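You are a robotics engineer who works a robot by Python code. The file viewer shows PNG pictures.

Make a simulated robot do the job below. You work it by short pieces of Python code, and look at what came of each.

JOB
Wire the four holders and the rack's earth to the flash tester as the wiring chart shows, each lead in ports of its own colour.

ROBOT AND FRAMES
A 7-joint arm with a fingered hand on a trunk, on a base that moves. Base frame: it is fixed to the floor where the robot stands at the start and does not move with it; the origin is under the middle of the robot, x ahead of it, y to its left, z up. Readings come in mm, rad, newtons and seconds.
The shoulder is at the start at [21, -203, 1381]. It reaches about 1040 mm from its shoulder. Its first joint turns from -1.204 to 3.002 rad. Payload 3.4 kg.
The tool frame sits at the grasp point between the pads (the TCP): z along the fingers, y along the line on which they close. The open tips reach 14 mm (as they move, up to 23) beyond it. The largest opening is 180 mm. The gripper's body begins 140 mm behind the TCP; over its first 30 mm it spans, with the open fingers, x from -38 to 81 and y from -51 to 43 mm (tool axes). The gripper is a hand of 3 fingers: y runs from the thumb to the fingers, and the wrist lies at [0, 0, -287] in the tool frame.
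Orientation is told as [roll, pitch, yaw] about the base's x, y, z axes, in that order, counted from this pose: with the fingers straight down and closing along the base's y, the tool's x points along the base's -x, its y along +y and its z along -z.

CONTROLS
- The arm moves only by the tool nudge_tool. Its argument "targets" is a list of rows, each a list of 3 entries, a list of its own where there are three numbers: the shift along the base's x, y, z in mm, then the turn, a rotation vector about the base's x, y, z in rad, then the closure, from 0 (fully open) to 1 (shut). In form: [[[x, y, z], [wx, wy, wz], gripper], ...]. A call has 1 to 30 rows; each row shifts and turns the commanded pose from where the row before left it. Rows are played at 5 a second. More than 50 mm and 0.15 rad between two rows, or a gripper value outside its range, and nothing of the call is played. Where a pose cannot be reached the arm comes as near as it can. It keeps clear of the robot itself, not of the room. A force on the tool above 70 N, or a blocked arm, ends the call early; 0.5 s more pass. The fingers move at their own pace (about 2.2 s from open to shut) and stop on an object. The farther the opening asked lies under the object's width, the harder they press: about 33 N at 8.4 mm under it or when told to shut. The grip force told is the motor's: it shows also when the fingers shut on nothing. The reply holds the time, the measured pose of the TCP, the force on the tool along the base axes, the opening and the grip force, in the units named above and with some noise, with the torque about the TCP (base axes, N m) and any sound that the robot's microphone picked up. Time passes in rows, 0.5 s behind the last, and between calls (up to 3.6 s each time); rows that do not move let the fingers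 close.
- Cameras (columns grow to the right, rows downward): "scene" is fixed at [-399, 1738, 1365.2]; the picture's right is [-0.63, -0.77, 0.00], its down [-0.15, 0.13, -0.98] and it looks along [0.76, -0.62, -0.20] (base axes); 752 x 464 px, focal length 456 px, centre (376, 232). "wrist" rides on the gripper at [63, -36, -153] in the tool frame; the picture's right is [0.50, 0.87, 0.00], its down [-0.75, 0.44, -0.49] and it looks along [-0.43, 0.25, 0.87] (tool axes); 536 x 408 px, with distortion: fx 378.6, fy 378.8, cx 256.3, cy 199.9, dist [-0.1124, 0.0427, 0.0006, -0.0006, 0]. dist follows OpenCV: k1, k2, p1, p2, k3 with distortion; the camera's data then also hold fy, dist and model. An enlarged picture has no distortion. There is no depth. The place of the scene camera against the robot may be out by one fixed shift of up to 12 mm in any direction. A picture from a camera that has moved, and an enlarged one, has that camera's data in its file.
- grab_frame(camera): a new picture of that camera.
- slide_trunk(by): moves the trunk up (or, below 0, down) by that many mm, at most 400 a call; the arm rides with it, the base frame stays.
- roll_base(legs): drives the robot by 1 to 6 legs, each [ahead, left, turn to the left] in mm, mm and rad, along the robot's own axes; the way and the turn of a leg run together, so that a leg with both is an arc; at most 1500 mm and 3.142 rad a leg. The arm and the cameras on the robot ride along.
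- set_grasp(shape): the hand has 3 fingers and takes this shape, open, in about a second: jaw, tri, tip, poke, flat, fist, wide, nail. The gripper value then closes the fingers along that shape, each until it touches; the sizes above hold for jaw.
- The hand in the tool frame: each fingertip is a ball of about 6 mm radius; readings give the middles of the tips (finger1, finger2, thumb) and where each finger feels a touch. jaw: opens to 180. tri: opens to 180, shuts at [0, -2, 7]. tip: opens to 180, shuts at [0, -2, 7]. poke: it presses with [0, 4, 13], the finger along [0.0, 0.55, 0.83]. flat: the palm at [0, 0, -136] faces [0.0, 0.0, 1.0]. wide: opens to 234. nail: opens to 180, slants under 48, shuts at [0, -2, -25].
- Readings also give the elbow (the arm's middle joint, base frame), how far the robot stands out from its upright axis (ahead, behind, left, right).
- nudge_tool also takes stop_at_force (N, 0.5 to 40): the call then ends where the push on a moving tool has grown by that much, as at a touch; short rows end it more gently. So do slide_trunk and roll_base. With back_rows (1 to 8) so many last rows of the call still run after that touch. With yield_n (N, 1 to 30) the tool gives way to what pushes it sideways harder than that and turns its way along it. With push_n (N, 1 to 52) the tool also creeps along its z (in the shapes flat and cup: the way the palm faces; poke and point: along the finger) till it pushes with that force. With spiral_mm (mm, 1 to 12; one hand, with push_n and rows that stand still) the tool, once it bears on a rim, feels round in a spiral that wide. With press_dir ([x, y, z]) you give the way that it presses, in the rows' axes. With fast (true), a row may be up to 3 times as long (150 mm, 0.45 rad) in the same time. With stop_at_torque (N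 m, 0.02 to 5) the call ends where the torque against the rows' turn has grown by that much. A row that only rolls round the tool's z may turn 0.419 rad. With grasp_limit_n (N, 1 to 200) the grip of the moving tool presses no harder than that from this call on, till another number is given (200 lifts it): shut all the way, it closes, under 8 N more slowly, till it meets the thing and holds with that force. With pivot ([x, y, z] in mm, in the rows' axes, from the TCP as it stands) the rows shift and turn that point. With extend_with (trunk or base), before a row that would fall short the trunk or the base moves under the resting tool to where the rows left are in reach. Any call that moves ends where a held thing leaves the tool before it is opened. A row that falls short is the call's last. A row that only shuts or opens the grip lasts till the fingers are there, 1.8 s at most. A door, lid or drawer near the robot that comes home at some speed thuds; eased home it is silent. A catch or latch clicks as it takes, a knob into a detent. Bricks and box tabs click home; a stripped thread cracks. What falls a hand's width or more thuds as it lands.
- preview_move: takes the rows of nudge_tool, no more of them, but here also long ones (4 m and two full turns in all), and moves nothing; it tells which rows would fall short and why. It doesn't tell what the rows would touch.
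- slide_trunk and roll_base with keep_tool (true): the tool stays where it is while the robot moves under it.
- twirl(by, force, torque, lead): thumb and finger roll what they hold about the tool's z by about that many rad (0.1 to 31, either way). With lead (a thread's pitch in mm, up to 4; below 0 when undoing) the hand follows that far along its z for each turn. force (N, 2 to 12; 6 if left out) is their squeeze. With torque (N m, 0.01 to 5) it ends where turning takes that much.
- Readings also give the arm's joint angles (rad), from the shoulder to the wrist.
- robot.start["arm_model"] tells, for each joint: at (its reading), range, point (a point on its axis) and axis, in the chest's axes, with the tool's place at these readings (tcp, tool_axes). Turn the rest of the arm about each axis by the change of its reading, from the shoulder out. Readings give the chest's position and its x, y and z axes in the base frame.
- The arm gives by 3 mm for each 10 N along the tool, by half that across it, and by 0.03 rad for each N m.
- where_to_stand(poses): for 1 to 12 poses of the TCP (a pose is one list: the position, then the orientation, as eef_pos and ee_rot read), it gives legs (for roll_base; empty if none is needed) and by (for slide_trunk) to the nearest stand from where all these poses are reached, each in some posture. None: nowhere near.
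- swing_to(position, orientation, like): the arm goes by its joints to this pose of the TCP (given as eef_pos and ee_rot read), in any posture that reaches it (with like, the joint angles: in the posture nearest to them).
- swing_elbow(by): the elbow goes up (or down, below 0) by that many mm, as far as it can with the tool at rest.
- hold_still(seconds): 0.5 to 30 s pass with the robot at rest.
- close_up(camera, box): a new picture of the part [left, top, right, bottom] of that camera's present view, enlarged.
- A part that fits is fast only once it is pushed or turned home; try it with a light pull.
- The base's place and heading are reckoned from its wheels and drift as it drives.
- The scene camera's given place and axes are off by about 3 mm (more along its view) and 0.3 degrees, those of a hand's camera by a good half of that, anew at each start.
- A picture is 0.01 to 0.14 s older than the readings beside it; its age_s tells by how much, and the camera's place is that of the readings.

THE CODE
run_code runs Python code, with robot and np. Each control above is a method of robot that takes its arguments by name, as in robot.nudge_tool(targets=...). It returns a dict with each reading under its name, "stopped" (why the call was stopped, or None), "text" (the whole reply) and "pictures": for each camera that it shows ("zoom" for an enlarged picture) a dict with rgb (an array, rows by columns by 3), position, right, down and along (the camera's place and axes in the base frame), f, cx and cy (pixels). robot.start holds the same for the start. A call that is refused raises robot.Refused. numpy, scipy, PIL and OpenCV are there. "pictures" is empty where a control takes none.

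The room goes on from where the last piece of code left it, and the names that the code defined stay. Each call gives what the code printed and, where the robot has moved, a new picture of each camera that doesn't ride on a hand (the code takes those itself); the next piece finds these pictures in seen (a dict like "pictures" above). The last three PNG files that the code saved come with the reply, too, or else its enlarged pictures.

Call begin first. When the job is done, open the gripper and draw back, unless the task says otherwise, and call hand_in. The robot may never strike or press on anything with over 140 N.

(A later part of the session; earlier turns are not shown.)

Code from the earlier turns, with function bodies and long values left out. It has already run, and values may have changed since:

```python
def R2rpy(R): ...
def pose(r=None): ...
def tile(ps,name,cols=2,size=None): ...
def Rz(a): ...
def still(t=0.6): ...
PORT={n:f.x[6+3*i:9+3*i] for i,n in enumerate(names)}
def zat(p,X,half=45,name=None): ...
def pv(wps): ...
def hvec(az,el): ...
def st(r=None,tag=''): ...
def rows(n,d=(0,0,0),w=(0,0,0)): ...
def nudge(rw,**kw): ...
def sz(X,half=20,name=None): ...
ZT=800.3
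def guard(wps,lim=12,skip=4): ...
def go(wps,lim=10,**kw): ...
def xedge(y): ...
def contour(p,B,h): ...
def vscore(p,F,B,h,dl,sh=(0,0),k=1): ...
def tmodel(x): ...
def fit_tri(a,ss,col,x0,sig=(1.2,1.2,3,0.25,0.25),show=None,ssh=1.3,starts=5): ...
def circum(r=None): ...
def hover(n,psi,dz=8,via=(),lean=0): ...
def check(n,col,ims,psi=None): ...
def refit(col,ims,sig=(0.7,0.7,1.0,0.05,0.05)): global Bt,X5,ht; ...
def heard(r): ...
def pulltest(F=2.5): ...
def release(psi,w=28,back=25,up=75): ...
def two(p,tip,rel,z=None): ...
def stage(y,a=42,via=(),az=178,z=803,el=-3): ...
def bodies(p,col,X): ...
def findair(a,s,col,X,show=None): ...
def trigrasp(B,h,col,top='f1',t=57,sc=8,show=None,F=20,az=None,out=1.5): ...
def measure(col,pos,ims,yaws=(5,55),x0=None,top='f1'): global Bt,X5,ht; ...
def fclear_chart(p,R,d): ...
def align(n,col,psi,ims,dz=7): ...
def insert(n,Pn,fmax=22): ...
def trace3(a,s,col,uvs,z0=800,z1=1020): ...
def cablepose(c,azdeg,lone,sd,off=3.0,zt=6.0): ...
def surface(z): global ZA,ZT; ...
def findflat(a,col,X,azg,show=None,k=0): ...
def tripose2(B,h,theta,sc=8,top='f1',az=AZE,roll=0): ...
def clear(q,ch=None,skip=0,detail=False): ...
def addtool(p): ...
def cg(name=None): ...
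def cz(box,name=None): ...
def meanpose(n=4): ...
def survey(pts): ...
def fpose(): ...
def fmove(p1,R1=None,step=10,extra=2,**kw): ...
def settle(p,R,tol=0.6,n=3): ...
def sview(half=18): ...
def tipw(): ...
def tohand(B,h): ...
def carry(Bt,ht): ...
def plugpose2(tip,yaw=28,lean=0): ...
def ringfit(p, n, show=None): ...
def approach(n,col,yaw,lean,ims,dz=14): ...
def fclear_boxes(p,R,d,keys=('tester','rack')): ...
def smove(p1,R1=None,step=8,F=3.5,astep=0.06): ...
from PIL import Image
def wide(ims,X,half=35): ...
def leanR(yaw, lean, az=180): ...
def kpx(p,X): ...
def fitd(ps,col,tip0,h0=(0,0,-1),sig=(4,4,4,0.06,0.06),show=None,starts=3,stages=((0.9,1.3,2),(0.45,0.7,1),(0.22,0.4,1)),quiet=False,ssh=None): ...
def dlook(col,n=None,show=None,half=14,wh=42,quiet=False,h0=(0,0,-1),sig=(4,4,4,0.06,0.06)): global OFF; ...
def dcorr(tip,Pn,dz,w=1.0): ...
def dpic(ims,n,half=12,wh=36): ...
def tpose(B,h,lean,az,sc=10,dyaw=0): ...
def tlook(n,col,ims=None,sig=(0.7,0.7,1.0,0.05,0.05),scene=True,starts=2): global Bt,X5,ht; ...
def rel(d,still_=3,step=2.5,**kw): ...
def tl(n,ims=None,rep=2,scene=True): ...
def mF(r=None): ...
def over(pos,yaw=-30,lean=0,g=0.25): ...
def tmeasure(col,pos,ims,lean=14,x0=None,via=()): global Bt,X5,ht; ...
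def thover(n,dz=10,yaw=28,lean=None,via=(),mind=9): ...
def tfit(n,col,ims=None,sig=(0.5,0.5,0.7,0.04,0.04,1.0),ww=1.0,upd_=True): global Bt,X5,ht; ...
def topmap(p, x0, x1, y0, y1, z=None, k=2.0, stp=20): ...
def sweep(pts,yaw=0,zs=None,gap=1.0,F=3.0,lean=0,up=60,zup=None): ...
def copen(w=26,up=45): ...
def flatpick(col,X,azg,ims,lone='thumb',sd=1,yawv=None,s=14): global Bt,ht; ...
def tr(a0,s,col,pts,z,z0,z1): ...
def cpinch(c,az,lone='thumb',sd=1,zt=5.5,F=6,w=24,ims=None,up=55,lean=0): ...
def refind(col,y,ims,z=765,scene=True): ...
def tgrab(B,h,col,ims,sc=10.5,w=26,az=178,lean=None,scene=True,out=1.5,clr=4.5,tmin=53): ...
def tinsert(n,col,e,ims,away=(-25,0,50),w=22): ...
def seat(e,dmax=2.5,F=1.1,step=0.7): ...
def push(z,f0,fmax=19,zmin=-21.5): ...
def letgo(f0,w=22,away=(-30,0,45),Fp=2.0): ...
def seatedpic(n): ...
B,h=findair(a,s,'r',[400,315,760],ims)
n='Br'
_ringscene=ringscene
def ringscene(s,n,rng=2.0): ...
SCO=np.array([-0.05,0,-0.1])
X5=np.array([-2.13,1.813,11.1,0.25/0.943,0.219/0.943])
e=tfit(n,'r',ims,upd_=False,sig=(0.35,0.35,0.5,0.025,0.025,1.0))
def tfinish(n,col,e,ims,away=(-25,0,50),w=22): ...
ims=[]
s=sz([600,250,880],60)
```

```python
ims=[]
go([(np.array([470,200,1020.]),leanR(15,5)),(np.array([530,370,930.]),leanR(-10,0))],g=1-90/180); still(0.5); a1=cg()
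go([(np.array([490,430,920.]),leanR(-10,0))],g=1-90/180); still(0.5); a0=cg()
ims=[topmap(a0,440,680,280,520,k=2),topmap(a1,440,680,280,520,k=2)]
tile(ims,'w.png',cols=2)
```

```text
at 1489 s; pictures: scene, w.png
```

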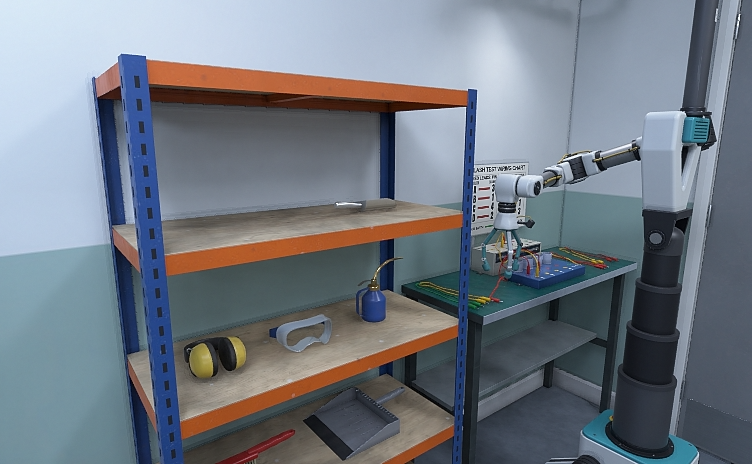

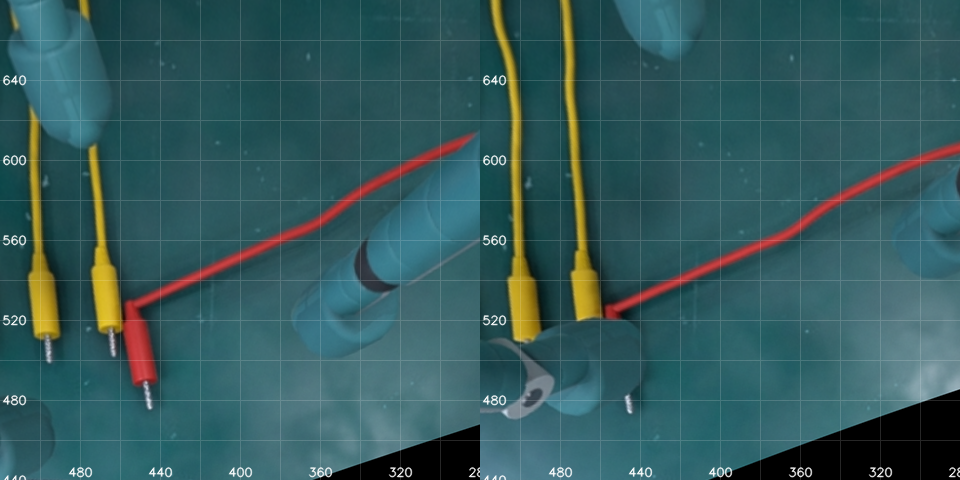

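```python
ims=[]
flatpick('r',(503,450),190,ims,lone='f1',sd=-1,s=21)
a,s=stage(300,a=44,via=[])
B,h=findair(a,s,'r',[400,300,760],ims)
print('from edge',xedge(B[1])-B[0]); Bs_,hs_=B,h
tile(ims,'w.png',cols=2)
```

```text
fit B [518.757 452.913 806.3  ] az -169.0 el -0.0 [(273, 0.06)]
fit B [517.579 451.503 806.3  ] az -169.0 el -0.0 [(196, 0.06)]
fit B [517.805 454.215 806.301] az -169.3 el -0.0 [(262, 0.07)]
pressed [496.7, 446.1, 815.2] mF [0.05, -0.33, 1.48] w 27.5 gf 0.0 tips [[16.6, 10.2, 6.6], [-18.1, 10.4, 6.8], [0.6, -20.4, 7.1]] touch [[17.8, 9.3, 15.1], None, [0.0, -21.9, 14.0]] []
fit B [518.511 452.495 806.301] az -167.9 el -0.0 [(306, 0.09)]
pinch pt in hand [-0.082  1.486  8.18 ]
shut [496.6, 446.4, 815.0] mF [-0.89, -0.14, 2.84] w 14.4 gf 10.4 tips [[11.9, 6.1, 7.4], [-5.5, 1.9, 4.7], [0.4, -9.9, 5.8]] touch [[9.1, 6.1, 9.4], [-3.2, 3.2, 6.2], [1.1, -5.9, 5.9]] []
['stopped in row 5: the held thing left the tool; the commanded pose is now the measured one']
 [364.0, 300.1, 809.3] mF [0.51, -0.32, -0.08] w 0.1 gf 10.0 tips [[6.1, 0.8, 7.1], [-1.8, 2.9, 7.0], [-0.8, -5.1, 7.3]] touch None []
Traceback (most recent call last):
  File "code184", line 4, in <module>
    B,h=findair(a,s,'r',[400,300,760],ims)
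        ~~~~~~~^^^^^^^^^^^^^^^^^^^^^^^^^^^
  File "code68", line 10, in findair
    ba,bs=bodies(a,col,X)[0],bodies(s,col,X)[0]
          ~~~~~~~~~~~~~~~^^^
IndexError: list index out of range
at 1515 s; pictures: scene, 1777_zoom.png, 1786_zoom.png, 1787_zoom.png
```

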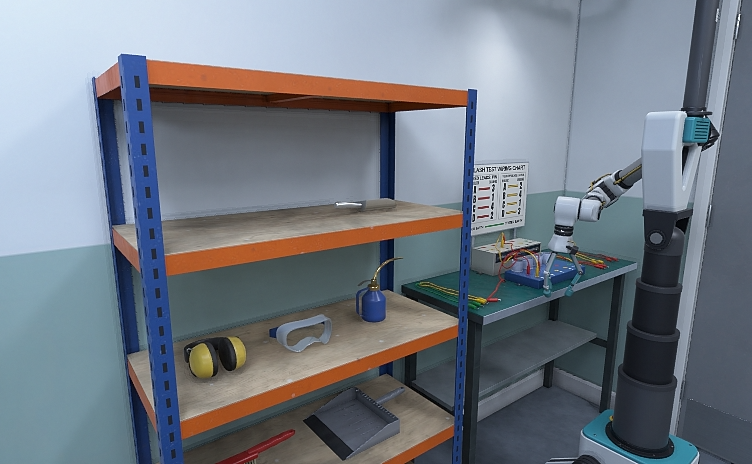

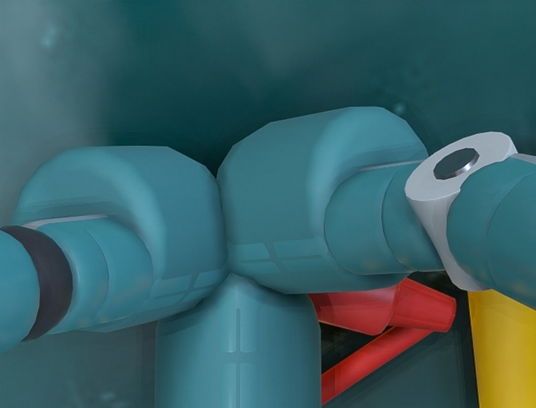

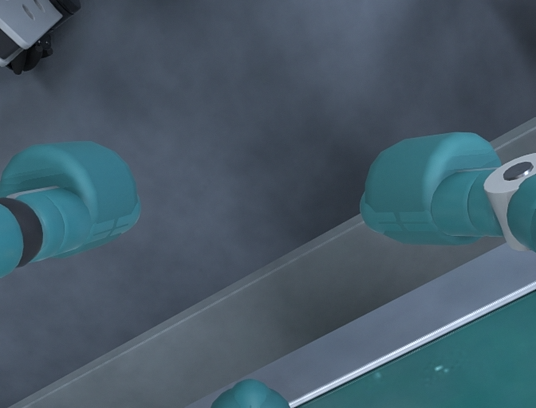

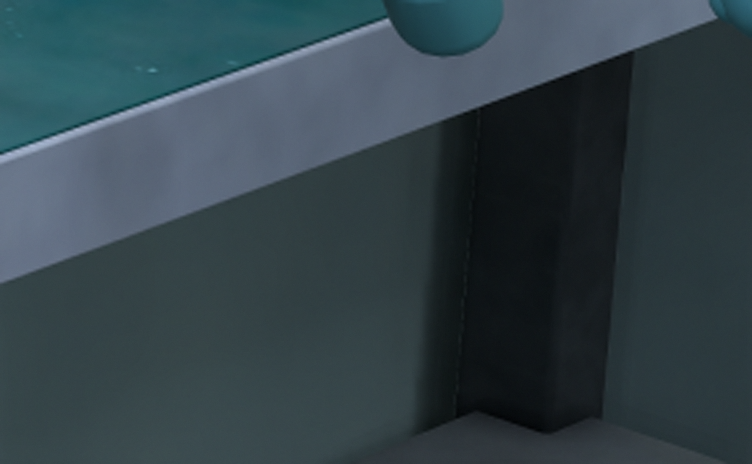

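```python
go([(np.array([490,410,920.]),leanR(-10,0))],g=1-90/180); still(0.5); a0=cg()
Image.fromarray(topmap(a0,440,640,320,520,k=2.5)).save('w.png')
```

```text
at 1518 s; pictures: scene, w.png
```

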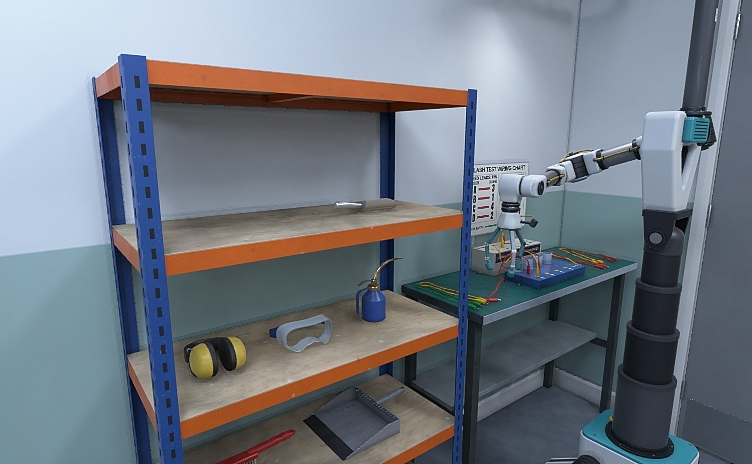

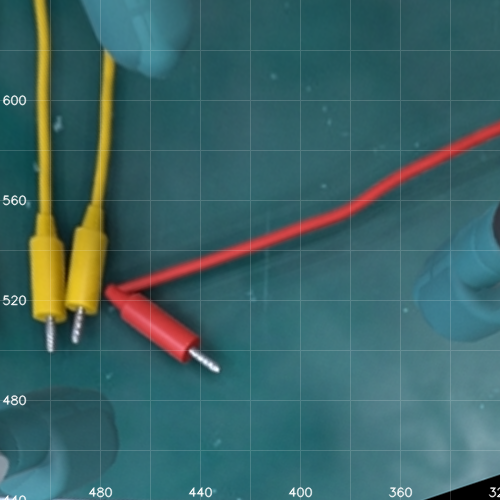

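```python
s=sz([570,360,815],28)
T3=tr(a0,s,'r',[(549,400),(557,380),(569,360),(580,340),(590,320),(598,300)],ZT+3,800,870)
tile([s['rgb']],'w.png',cols=1)
```

```text
(np.int64(217), np.int64(166)) [[530.9, 397.9, 840.7]]
(np.int64(189), np.int64(167)) [[549.1, 379.7, 818.5], [528.4, 380.7, 859.7]]
(np.int64(161), np.int64(173)) [[555.7, 361.9, 828.0]]
(np.int64(134), np.int64(177)) [[566.9, 343.4, 825.6], [552.3, 347.7, 850.3]]
(np.int64(108), np.int64(180)) [[579.6, 323.8, 819.5], [564.5, 329.7, 843.7]]
(np.int64(82), np.int64(181)) [[586.3, 305.0, 821.0], [579.6, 308.3, 831.2]]
at 1518 s; pictures: w.png
```

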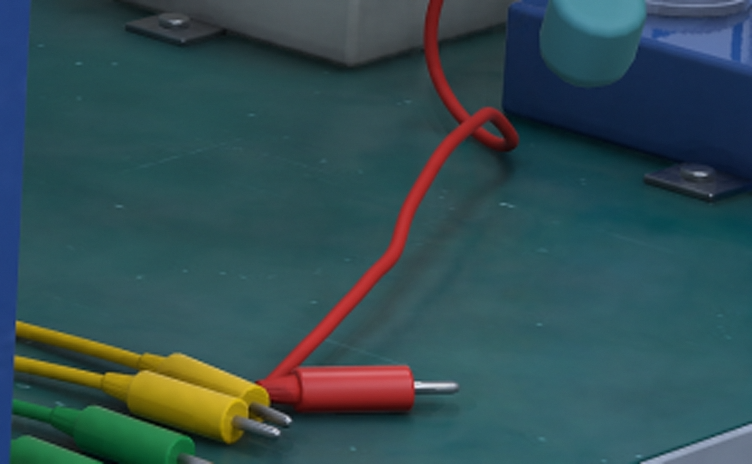

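```python
def stereo(c,az,col,zr=(800,900),base=35,hz=95,yaw=-10,lean=0,L=(-20,-10,0,10,20),zc=None):
    # c: apparent point (x,y,z guess); two wrist views across the cord
    c=np.array(c,float); u=hvec(np.radians(az),0); v=np.array([-u[1],u[0],0]); R=leanR(yaw,lean); ps=[]
    for sg in (1,-1):
        go([(c+v*base*sg+[0,0,hz],R)],g=1-100/180); still(0.5); ps.append(cg())
    return ps
go([(np.array([570,380,920.]),leanR(-10,0))],g=1-90/180); still(0.5); a1=cg()
T3=tr(a0,a1,'r',[(543,420),(549,400),(557,380),(569,360),(580,340),(590,320)],ZT+3,800,870)
Image.fromarray(topmap(a1,440,640,320,520,k=2)).save('w.png')
```

```text
(np.int64(243), np.int64(166)) [[534.7, 417.1, 819.0]]
(np.int64(217), np.int64(166)) [[540.5, 398.9, 820.4]]
(np.int64(189), np.int64(167)) [[547.1, 379.8, 822.5]]
(np.int64(161), np.int64(173)) [[556.2, 361.8, 827.1]]
(np.int64(134), np.int64(177)) [[563.1, 344.5, 832.0]]
(np.int64(108), np.int64(180)) [[569.3, 327.8, 836.0]]
at 1519 s; pictures: scene, w.png
```

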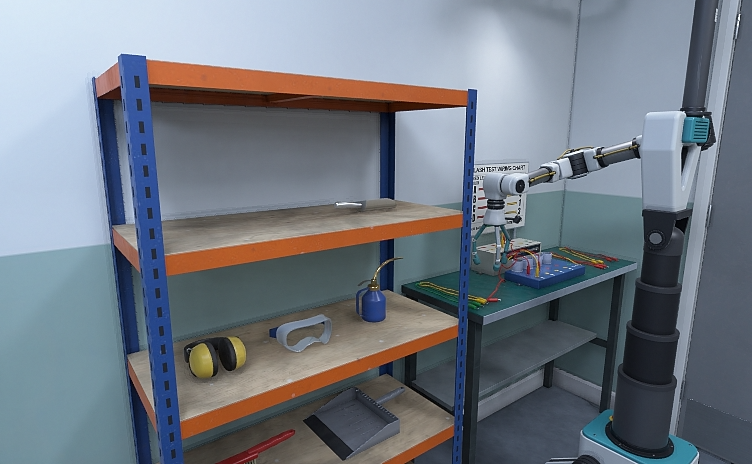

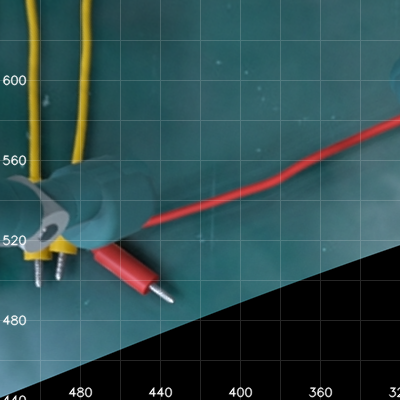

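```python
ims=[]
Rg=cpinch([536,413,819],108,'f2',-1,zt=5.0)
print(np.degrees(R2rpy(Rg)))
p0,_=pose()
smove([545,395,875],Rg,step=6,F=2.5); still(0.6)
s=sz([530,400,840],28); ims.append(s['rgb'])
R2=Rz(np.radians(60))@Rg
wps=[(np.array([560,345,885.]),Rz(np.radians(35))@Rg),(np.array([445,305,875.]),R2)]
print(pv(wps),guard(wps))
for w_ in wps: smove(*w_,step=8,F=2.5)
still(0.6); st()
s=sz([470,300,830],35); ims.append(s['rgb'])
ims.append(cg()['rgb'])
tile(ims,'w.png',cols=2)
```

```text
pinch [533.3, 411.8, 826.8] mF [0.01, -0.14, -0.01] w 0.2 gf 6.4 tips [[5.3, 2.9, 7.6], [-5.3, 3.8, 9.3], [0.5, -5.8, 7.7]] touch None []
[  0.   0. -12.]
every row is in reach (155.56129410650146, 'rack', array([445., 305., 875.]))
 [444.0, 304.8, 873.9] mF [0.41, 0.18, 0.05] w 0.2 gf 5.4 tips [[3.3, 4.3, 6.5], [-5.3, 3.8, 9.3], [-0.2, -4.1, 7.9]] touch None []
at 1540 s; pictures: scene, w.png
```

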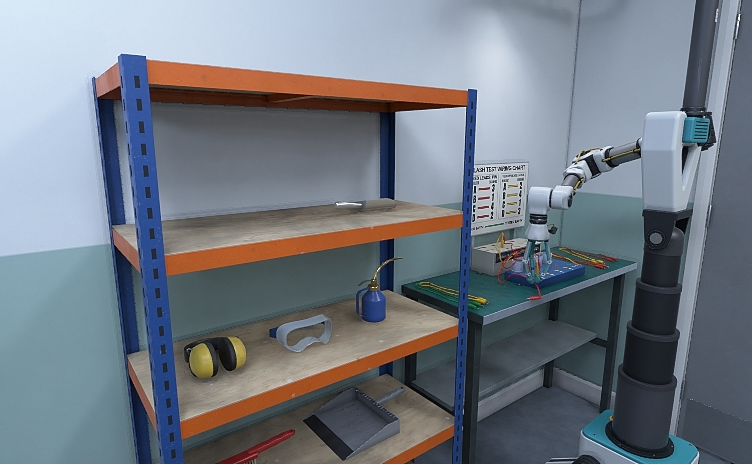

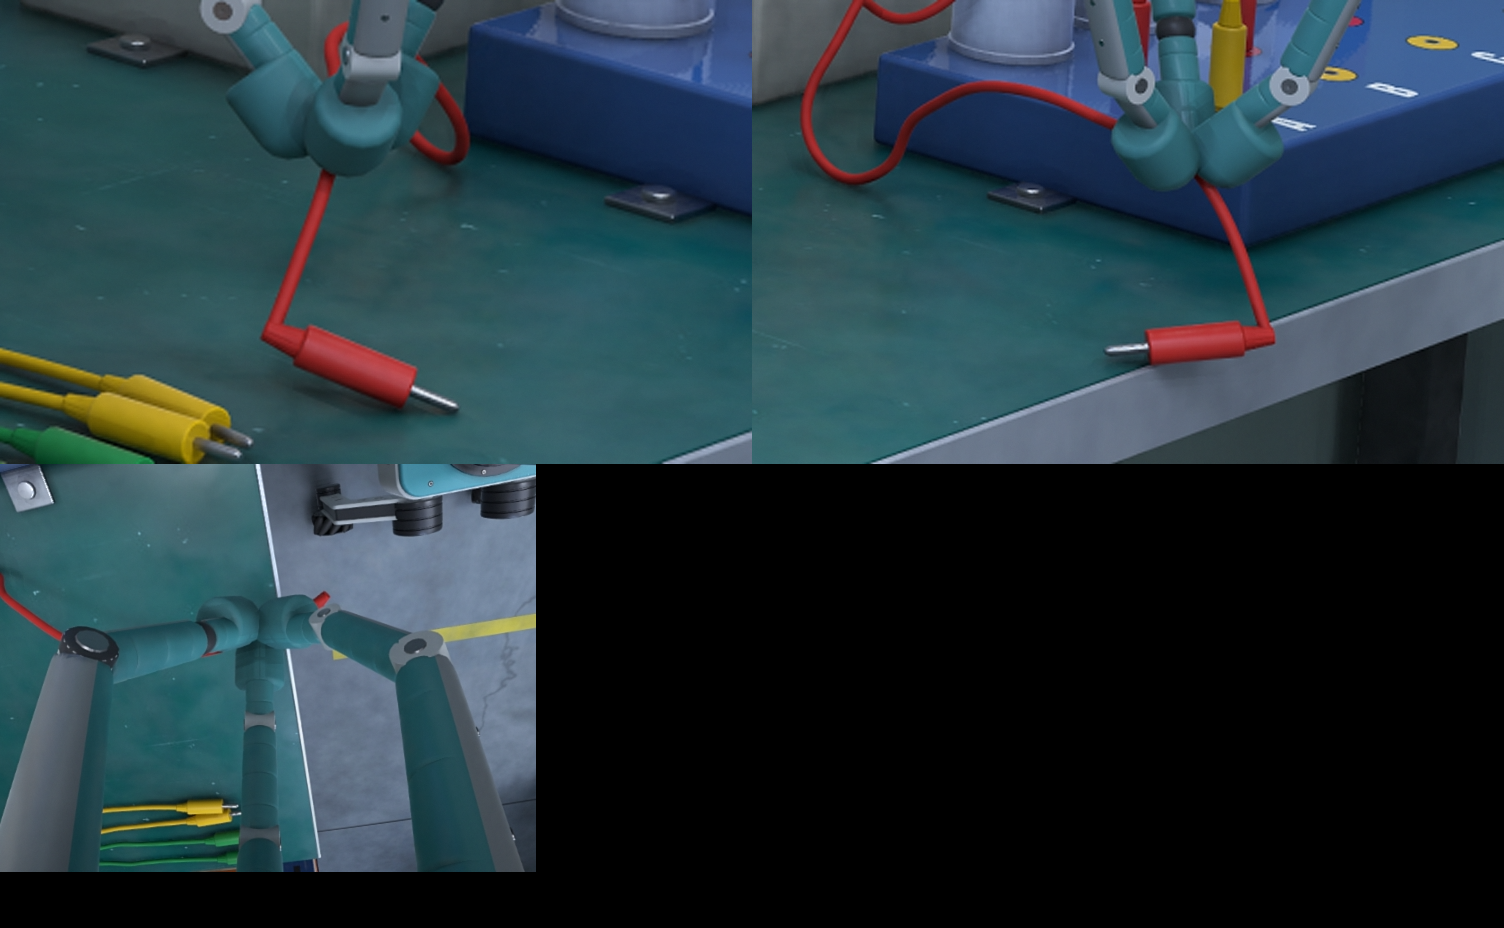

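```python
ims=[]
smove([425,300,900],R2,step=6,F=2.5); still(1.0)
smove([425,300,845],R2,step=6,F=2.5)
smove([440,300,822],R2,step=5,F=2.5); still(0.6)
s=sz([430,300,800],28); ims.append(s['rgb'])
smove([456,300,818],R2,step=4,F=2.0); still(0.6); st()
s=sz([430,300,800],28); ims.append(s['rgb'])
tile(ims,'w.png',cols=2)
```

```text
[455.6, 300.8, 817.9] mF [-0.79, -0.16, 0.43] w 0.2 gf 6.0 tips [[3.3, 4.3, 6.5], [-5.3, 3.8, 9.3], [-0.2, -4.1, 7.9]] touch None []
at 1550 s; pictures: scene, w.png
```

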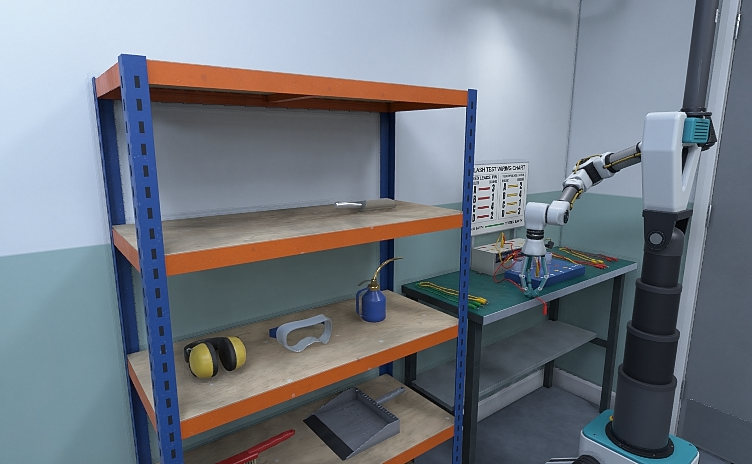

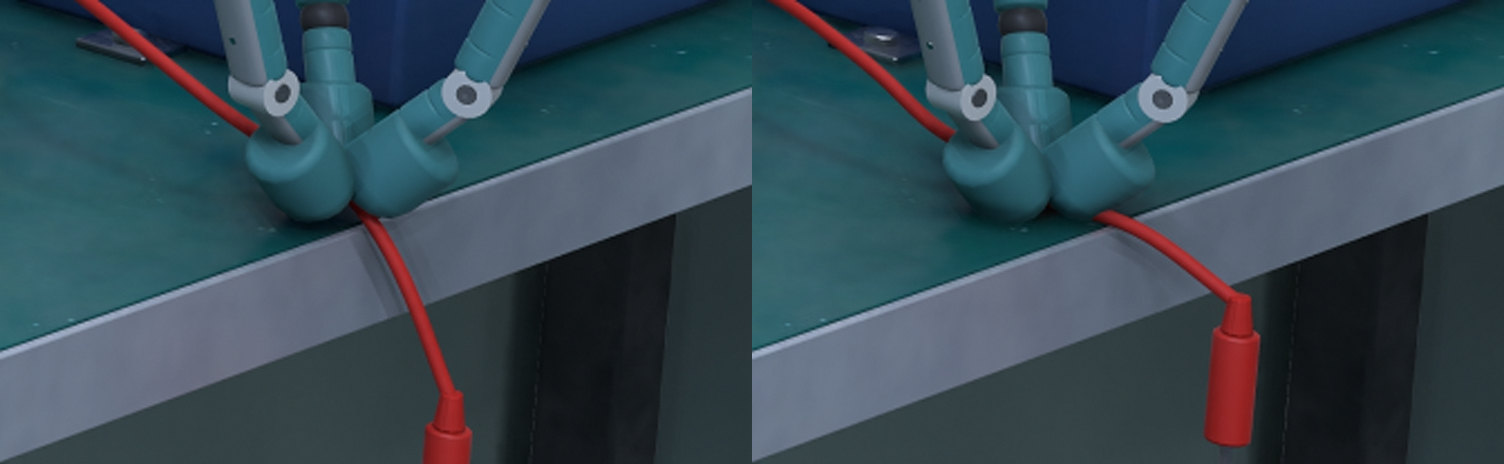

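```python
ims=[]
copen(w=24,up=45)
B,h=refind('r',296,ims)
tile(ims,'w.png',cols=2)
```

```text
blob [402.218 312.37  757.873] [0.5103600936293649, 0.5103600936294463] [-0.006 -0.003 -1.   ]
fitw B [402.608 312.71  772.175] az 211.3 el -89.9 [(49, 0.26), (209, 0.1)]
from edge 30.8
at 1557 s; pictures: scene, w.png
```

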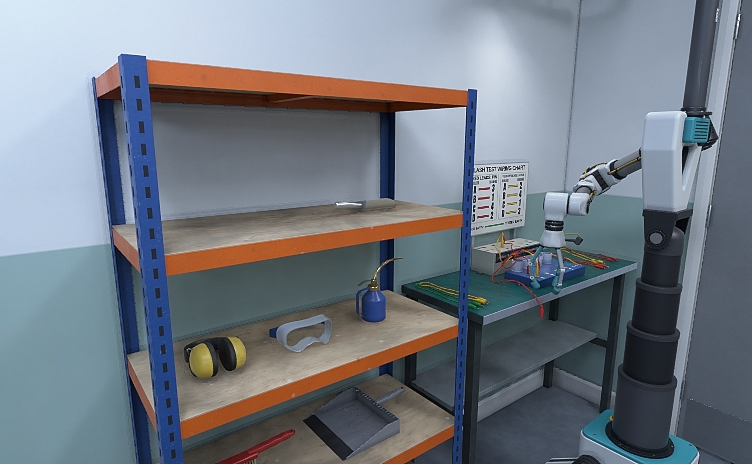

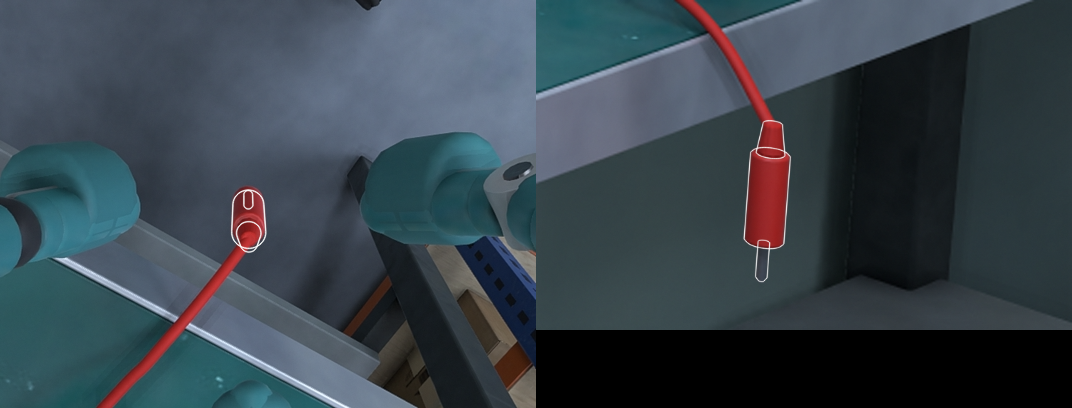

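```python
ims=[]
ln=tgrab(B,h,'r',ims,lean=26,out=0)
ims=[]
tmeasure('r',[500,300,940],ims,x0=np.r_[circum(),12,0.1,0.0])
n='1r'
thover(n,dz=12,via=[(600,290,1020),(720,200,1030),(750,160,1000)])
e=tfit(n,'r',ims,upd_=False,ww=0.6)
s=sz([660,170,900],55); ims.append(s['rgb'])
tile(ims,'w.png',cols=2)
```

```text
lean 26 t 64 clear 15.7
grip pt off [-1.9  0.6  1. ] h [-0.  0. -1.] None
12N [401.1, 311.3, 766.2] mF [-0.03, 0.12, -0.1] w 11.6 gf 12.0 tips [[7.4, 5.2, 5.9], [-7.9, 3.9, 7.3], [0.0, -11.7, 6.0]] touch [[4.9, 3.8, 7.6], [-4.8, 1.1, 5.7], [-0.4, -7.1, 6.4]] []
tri c [-0.411 -0.072] s 11.7 h [0.195 0.051 0.979] t 78.4 tip [ 5.694  1.527 37.165] shifts [-0.633 -0.171] score 48
lean 0 (-2.126387328567489, 'chart', array([784., 155., 952.])) {'tester': 6.0, 'rack': 135.5, 'holders': 122.2}
  err [ 2.41  1.4  11.87] (prior [ 2.55  1.74 11.51] ) h [ 0.025  0.013 -1.   ] z [ 1.  -0.4 -0.5 -0.5  0.1 -0.9] ring 66 0.83 [-2.1 -1.8] [-0.2 -0.2 -0.2]
at 1602 s; pictures: scene, w.png
```

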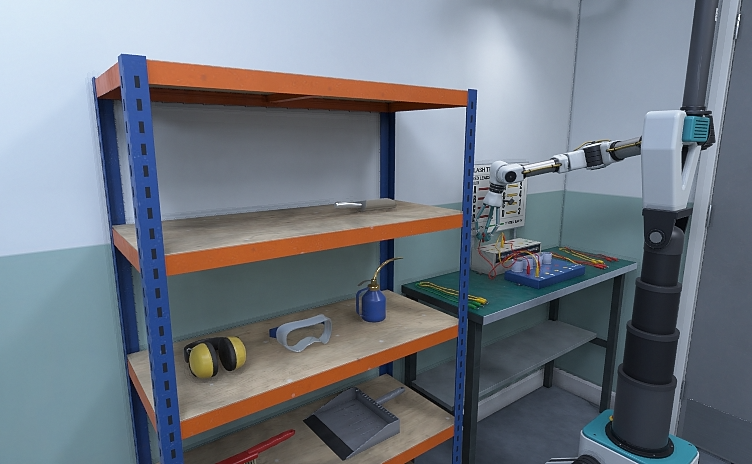

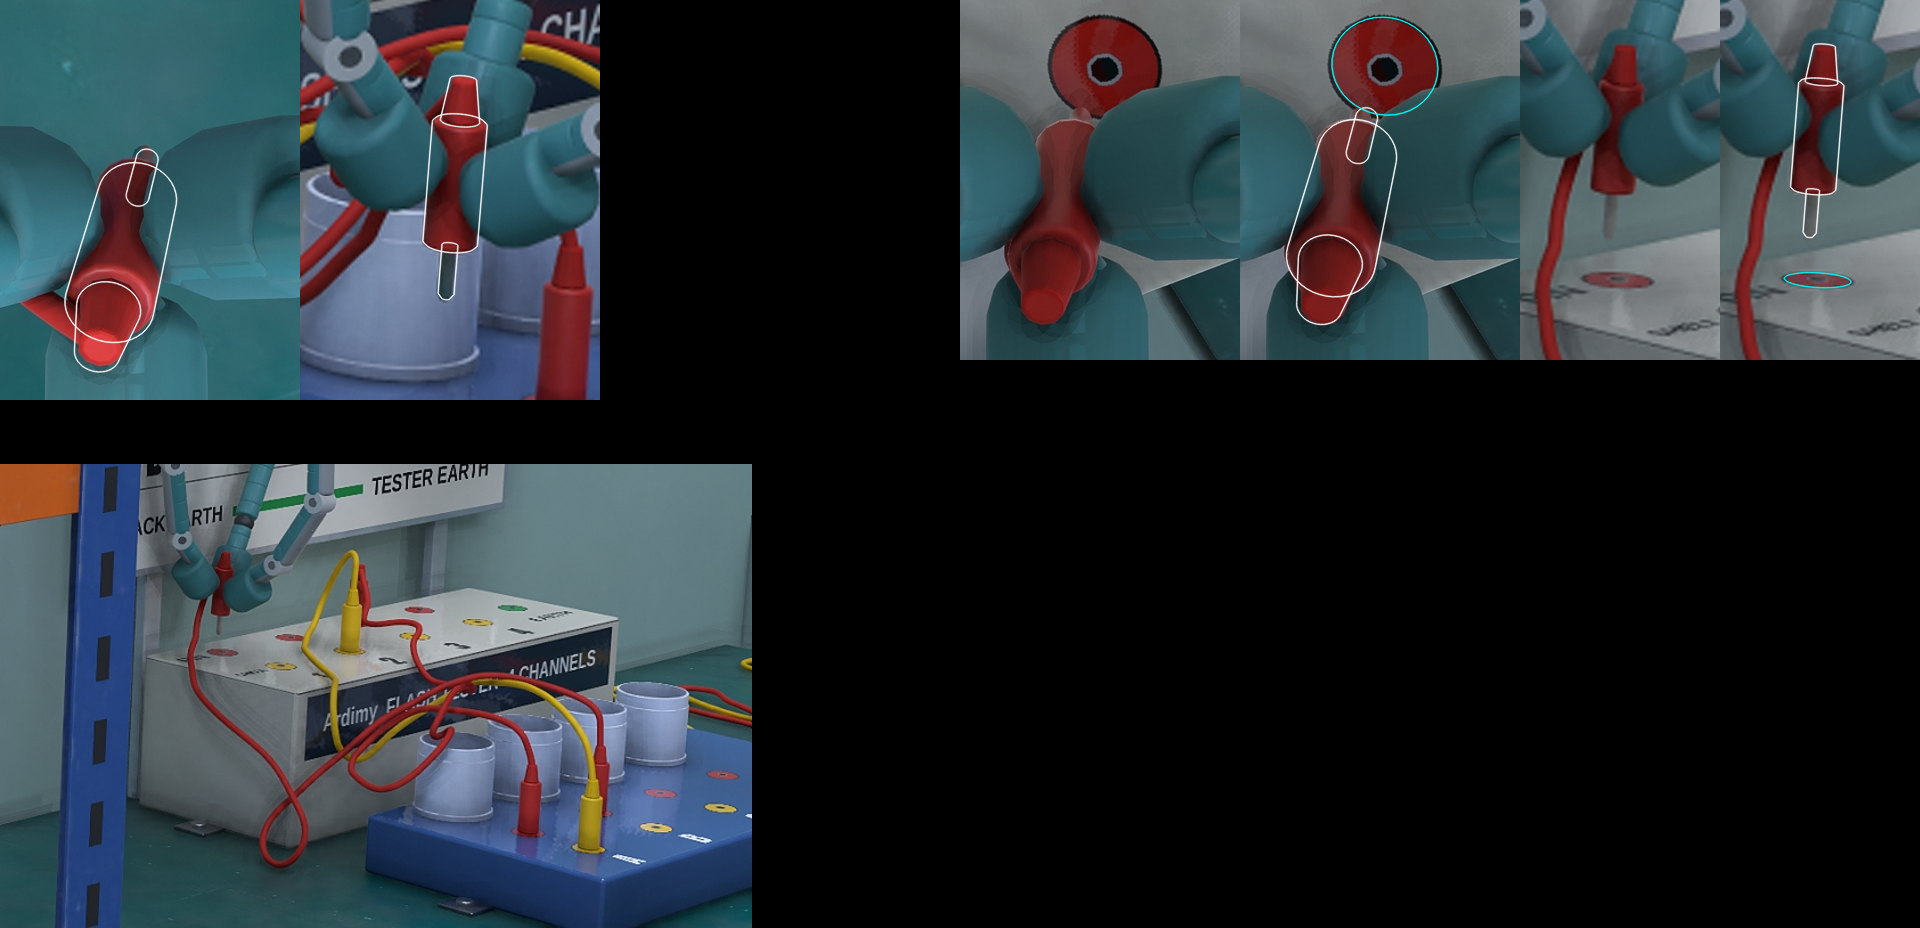

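```python
ims=[]
ok,f0=tinsert(n,'r',e,ims,away=(-30,10,50))
s=sz([700,170,900],45); ims.append(np.hstack([seatedpic(n),s['rgb'][:340]]))
tile(ims,'w.png',cols=1)
```

```text
err [-1.25  0.62  3.11] (prior [-0.68  0.74  2.49] ) h [ 0.016  0.013 -1.   ] z [ 1.2  0.2 -0.6 -0.5  0.3 -1.1] ring 48 0.75 [-1.6 -0.7] [-0.2 -0.2 -0.2]
  err [-0.77  0.34  2.02] (prior [-0.39 -0.05  2.06] ) h [ 0.015  0.022 -1.   ] z [ 1.   0.4 -1.  -0.6  0.6 -0.6] ring 44 0.76 [-2.6 -0.1] [-0.2 -0.2 -0.2]
  seat 1.0:0.2 0.3:-0.2 -0.4:0.1 -1.1:2.2
  err [0.3  0.3  0.03] (prior [ 1.04  0.13 -0.5 ] ) h [ 0.009  0.021 -1.   ] z [ 0.8  0.2 -0.3 -0.2  0.4 -1. ] ring 42 0.76 [-0.9 -1.6] [-0.3 -0.2 -0.2]
RIM? lifted
at 1610 s; pictures: scene, w.png
```

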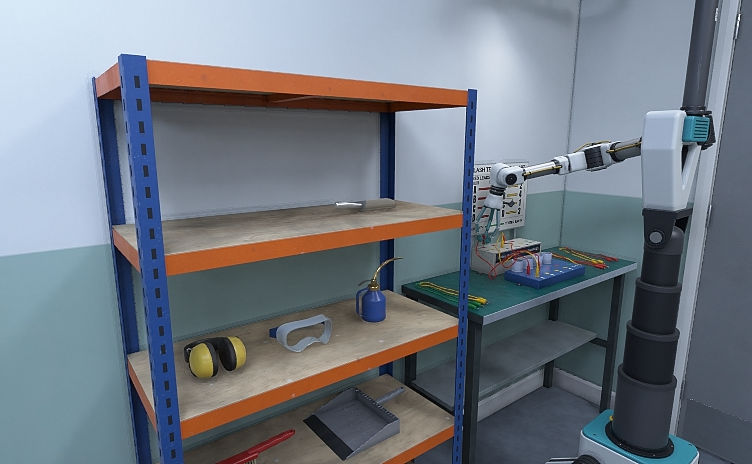

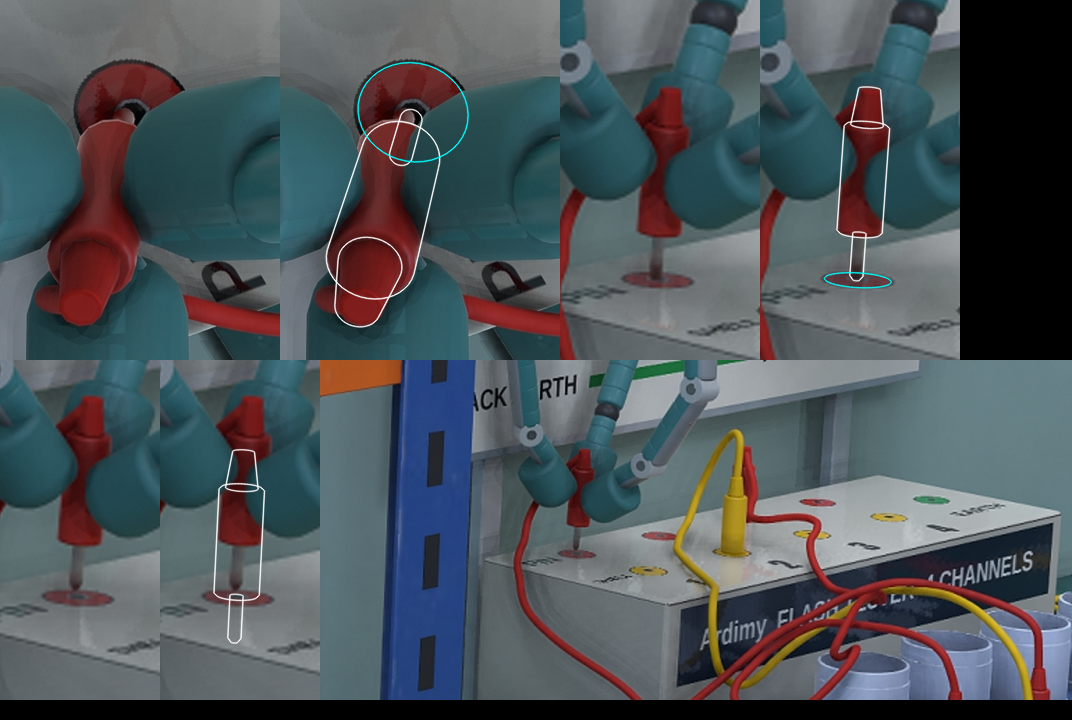

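```python
ims=[]
ok,f0=tfinish(n,'r',[0.8,-0.75,3.1],ims,away=(-30,10,50))
s=sz([700,170,900],45); ims.append(np.hstack([seatedpic(n),s['rgb'][:340]]))
tile(ims,'w.png',cols=1)
```

```text
seat 1.1:0.4 0.4:0.1 -0.3:0.1 -1.0:0.4 -1.7:0.4 -2.4:0.8 -3.1:2.1
  err [-0.52  0.44 -2.13] (prior [-0.    0.59 -2.32] ) h [ 0.012  0.012 -1.   ] z [ 0.7  0.  -0.7 -0.2  0.2 -0.9] ring 43 0.73 [-0.6 -0.2] [-0.2 -0.2 -0.2]
  push -4:2.8 -5:3.6 -5:4.2 -7:3.8 -8:4.3 -9:5.6 -11:6.6 -12:7.8 -13:8.2 -15:8.9 -16:10.9 -17:11.9 -18:10.4 side [-1.  -0.5] SNAP
  pull [4.9, 2.8, 1.9, -0.3, -1.9, -3.2] HELD
at 1639 s; pictures: scene, w.png
```

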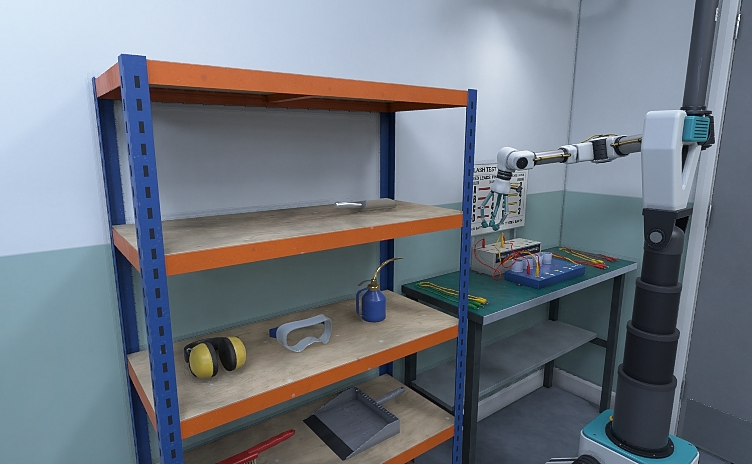

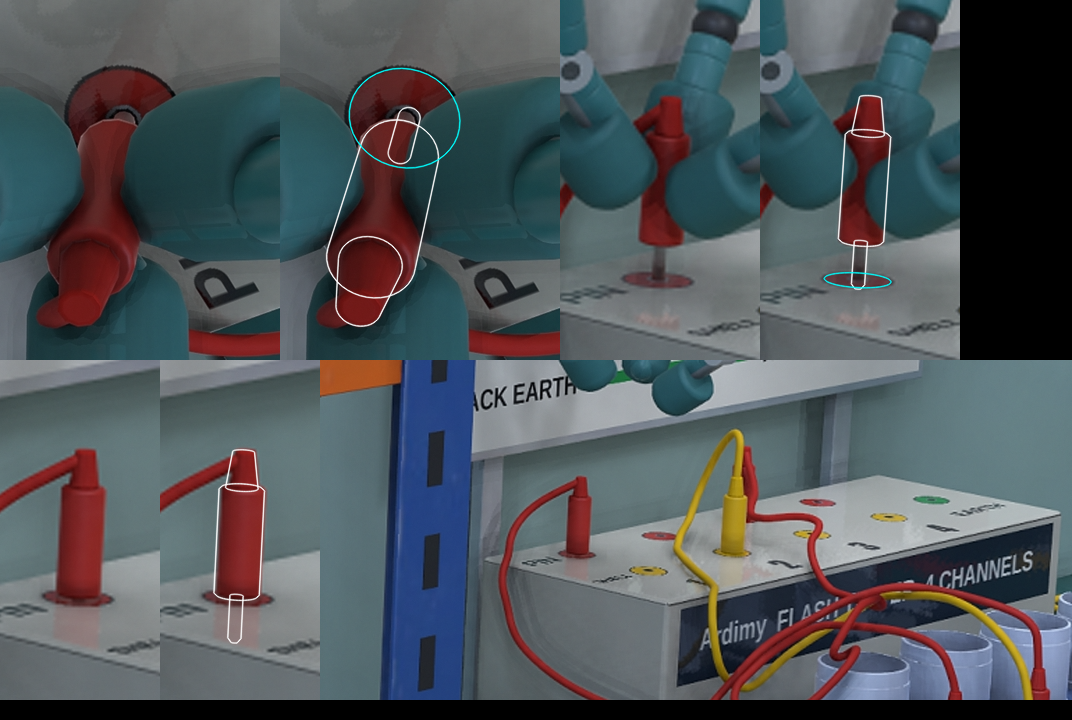

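```python
ims=[]
wps=[(np.array([640,100,1080.]),leanR(10,5)),(np.array([590,-150,1060.]),leanR(-20,0)),(np.array([570,-290,1040.]),leanR(-30,0))]
print(pv(wps),guard(wps))
go(wps,g=0.1); still(0.6); a0=cg()
go([(np.array([680,-310,1040.]),leanR(-30,0))],g=0.1); still(0.6); a1=cg()
ims=[topmap(a0,400,830,-520,-100,k=1.8),topmap(a1,400,830,-520,-100,k=1.8)]
tile(ims,'w.png',cols=2)
```

```text
every row is in reach (81.67969435742805, 'chart', array([ 693.,  131., 1045.]))
at 1647 s; pictures: scene, w.png
```

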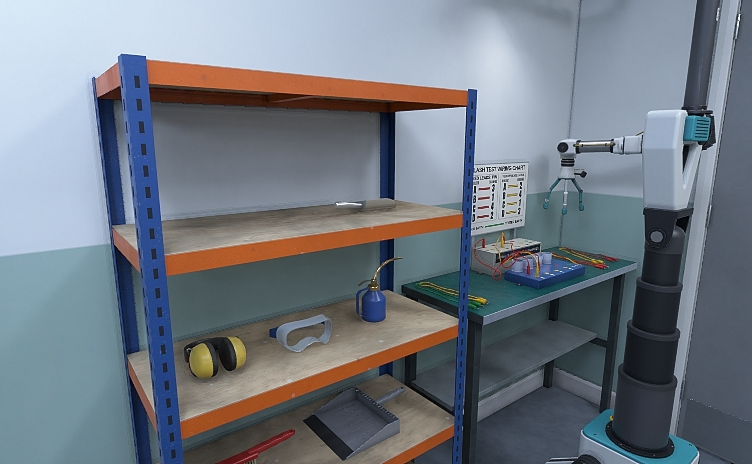

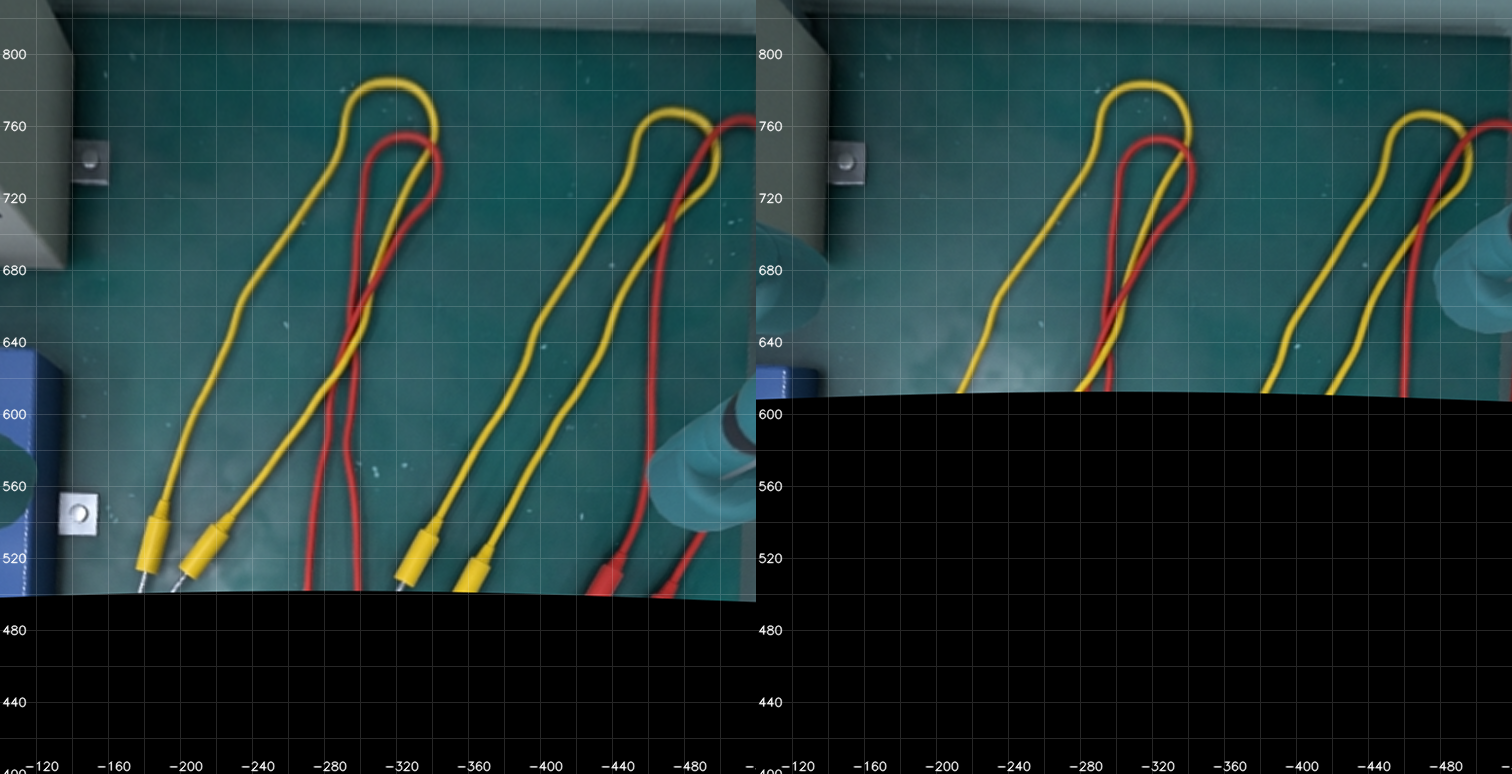

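```python
ims=[]
go([(np.array([640,-300,950.]),leanR(-30,0))],g=0.1); still(0.6); a1=cg()
z1=zat(a1,[650,-297,805],60); z2=zat(a1,[735,-325,805],60)
go([(np.array([460,-320,1040.]),leanR(-30,0))],g=0.1); still(0.6); a0=cg()
ims=[z1['rgb'],z2['rgb'],topmap(a0,390,620,-520,-100,k=1.8)]
tile(ims,'w.png',cols=2)
```

```text
at 1651 s; pictures: scene, w.png
```

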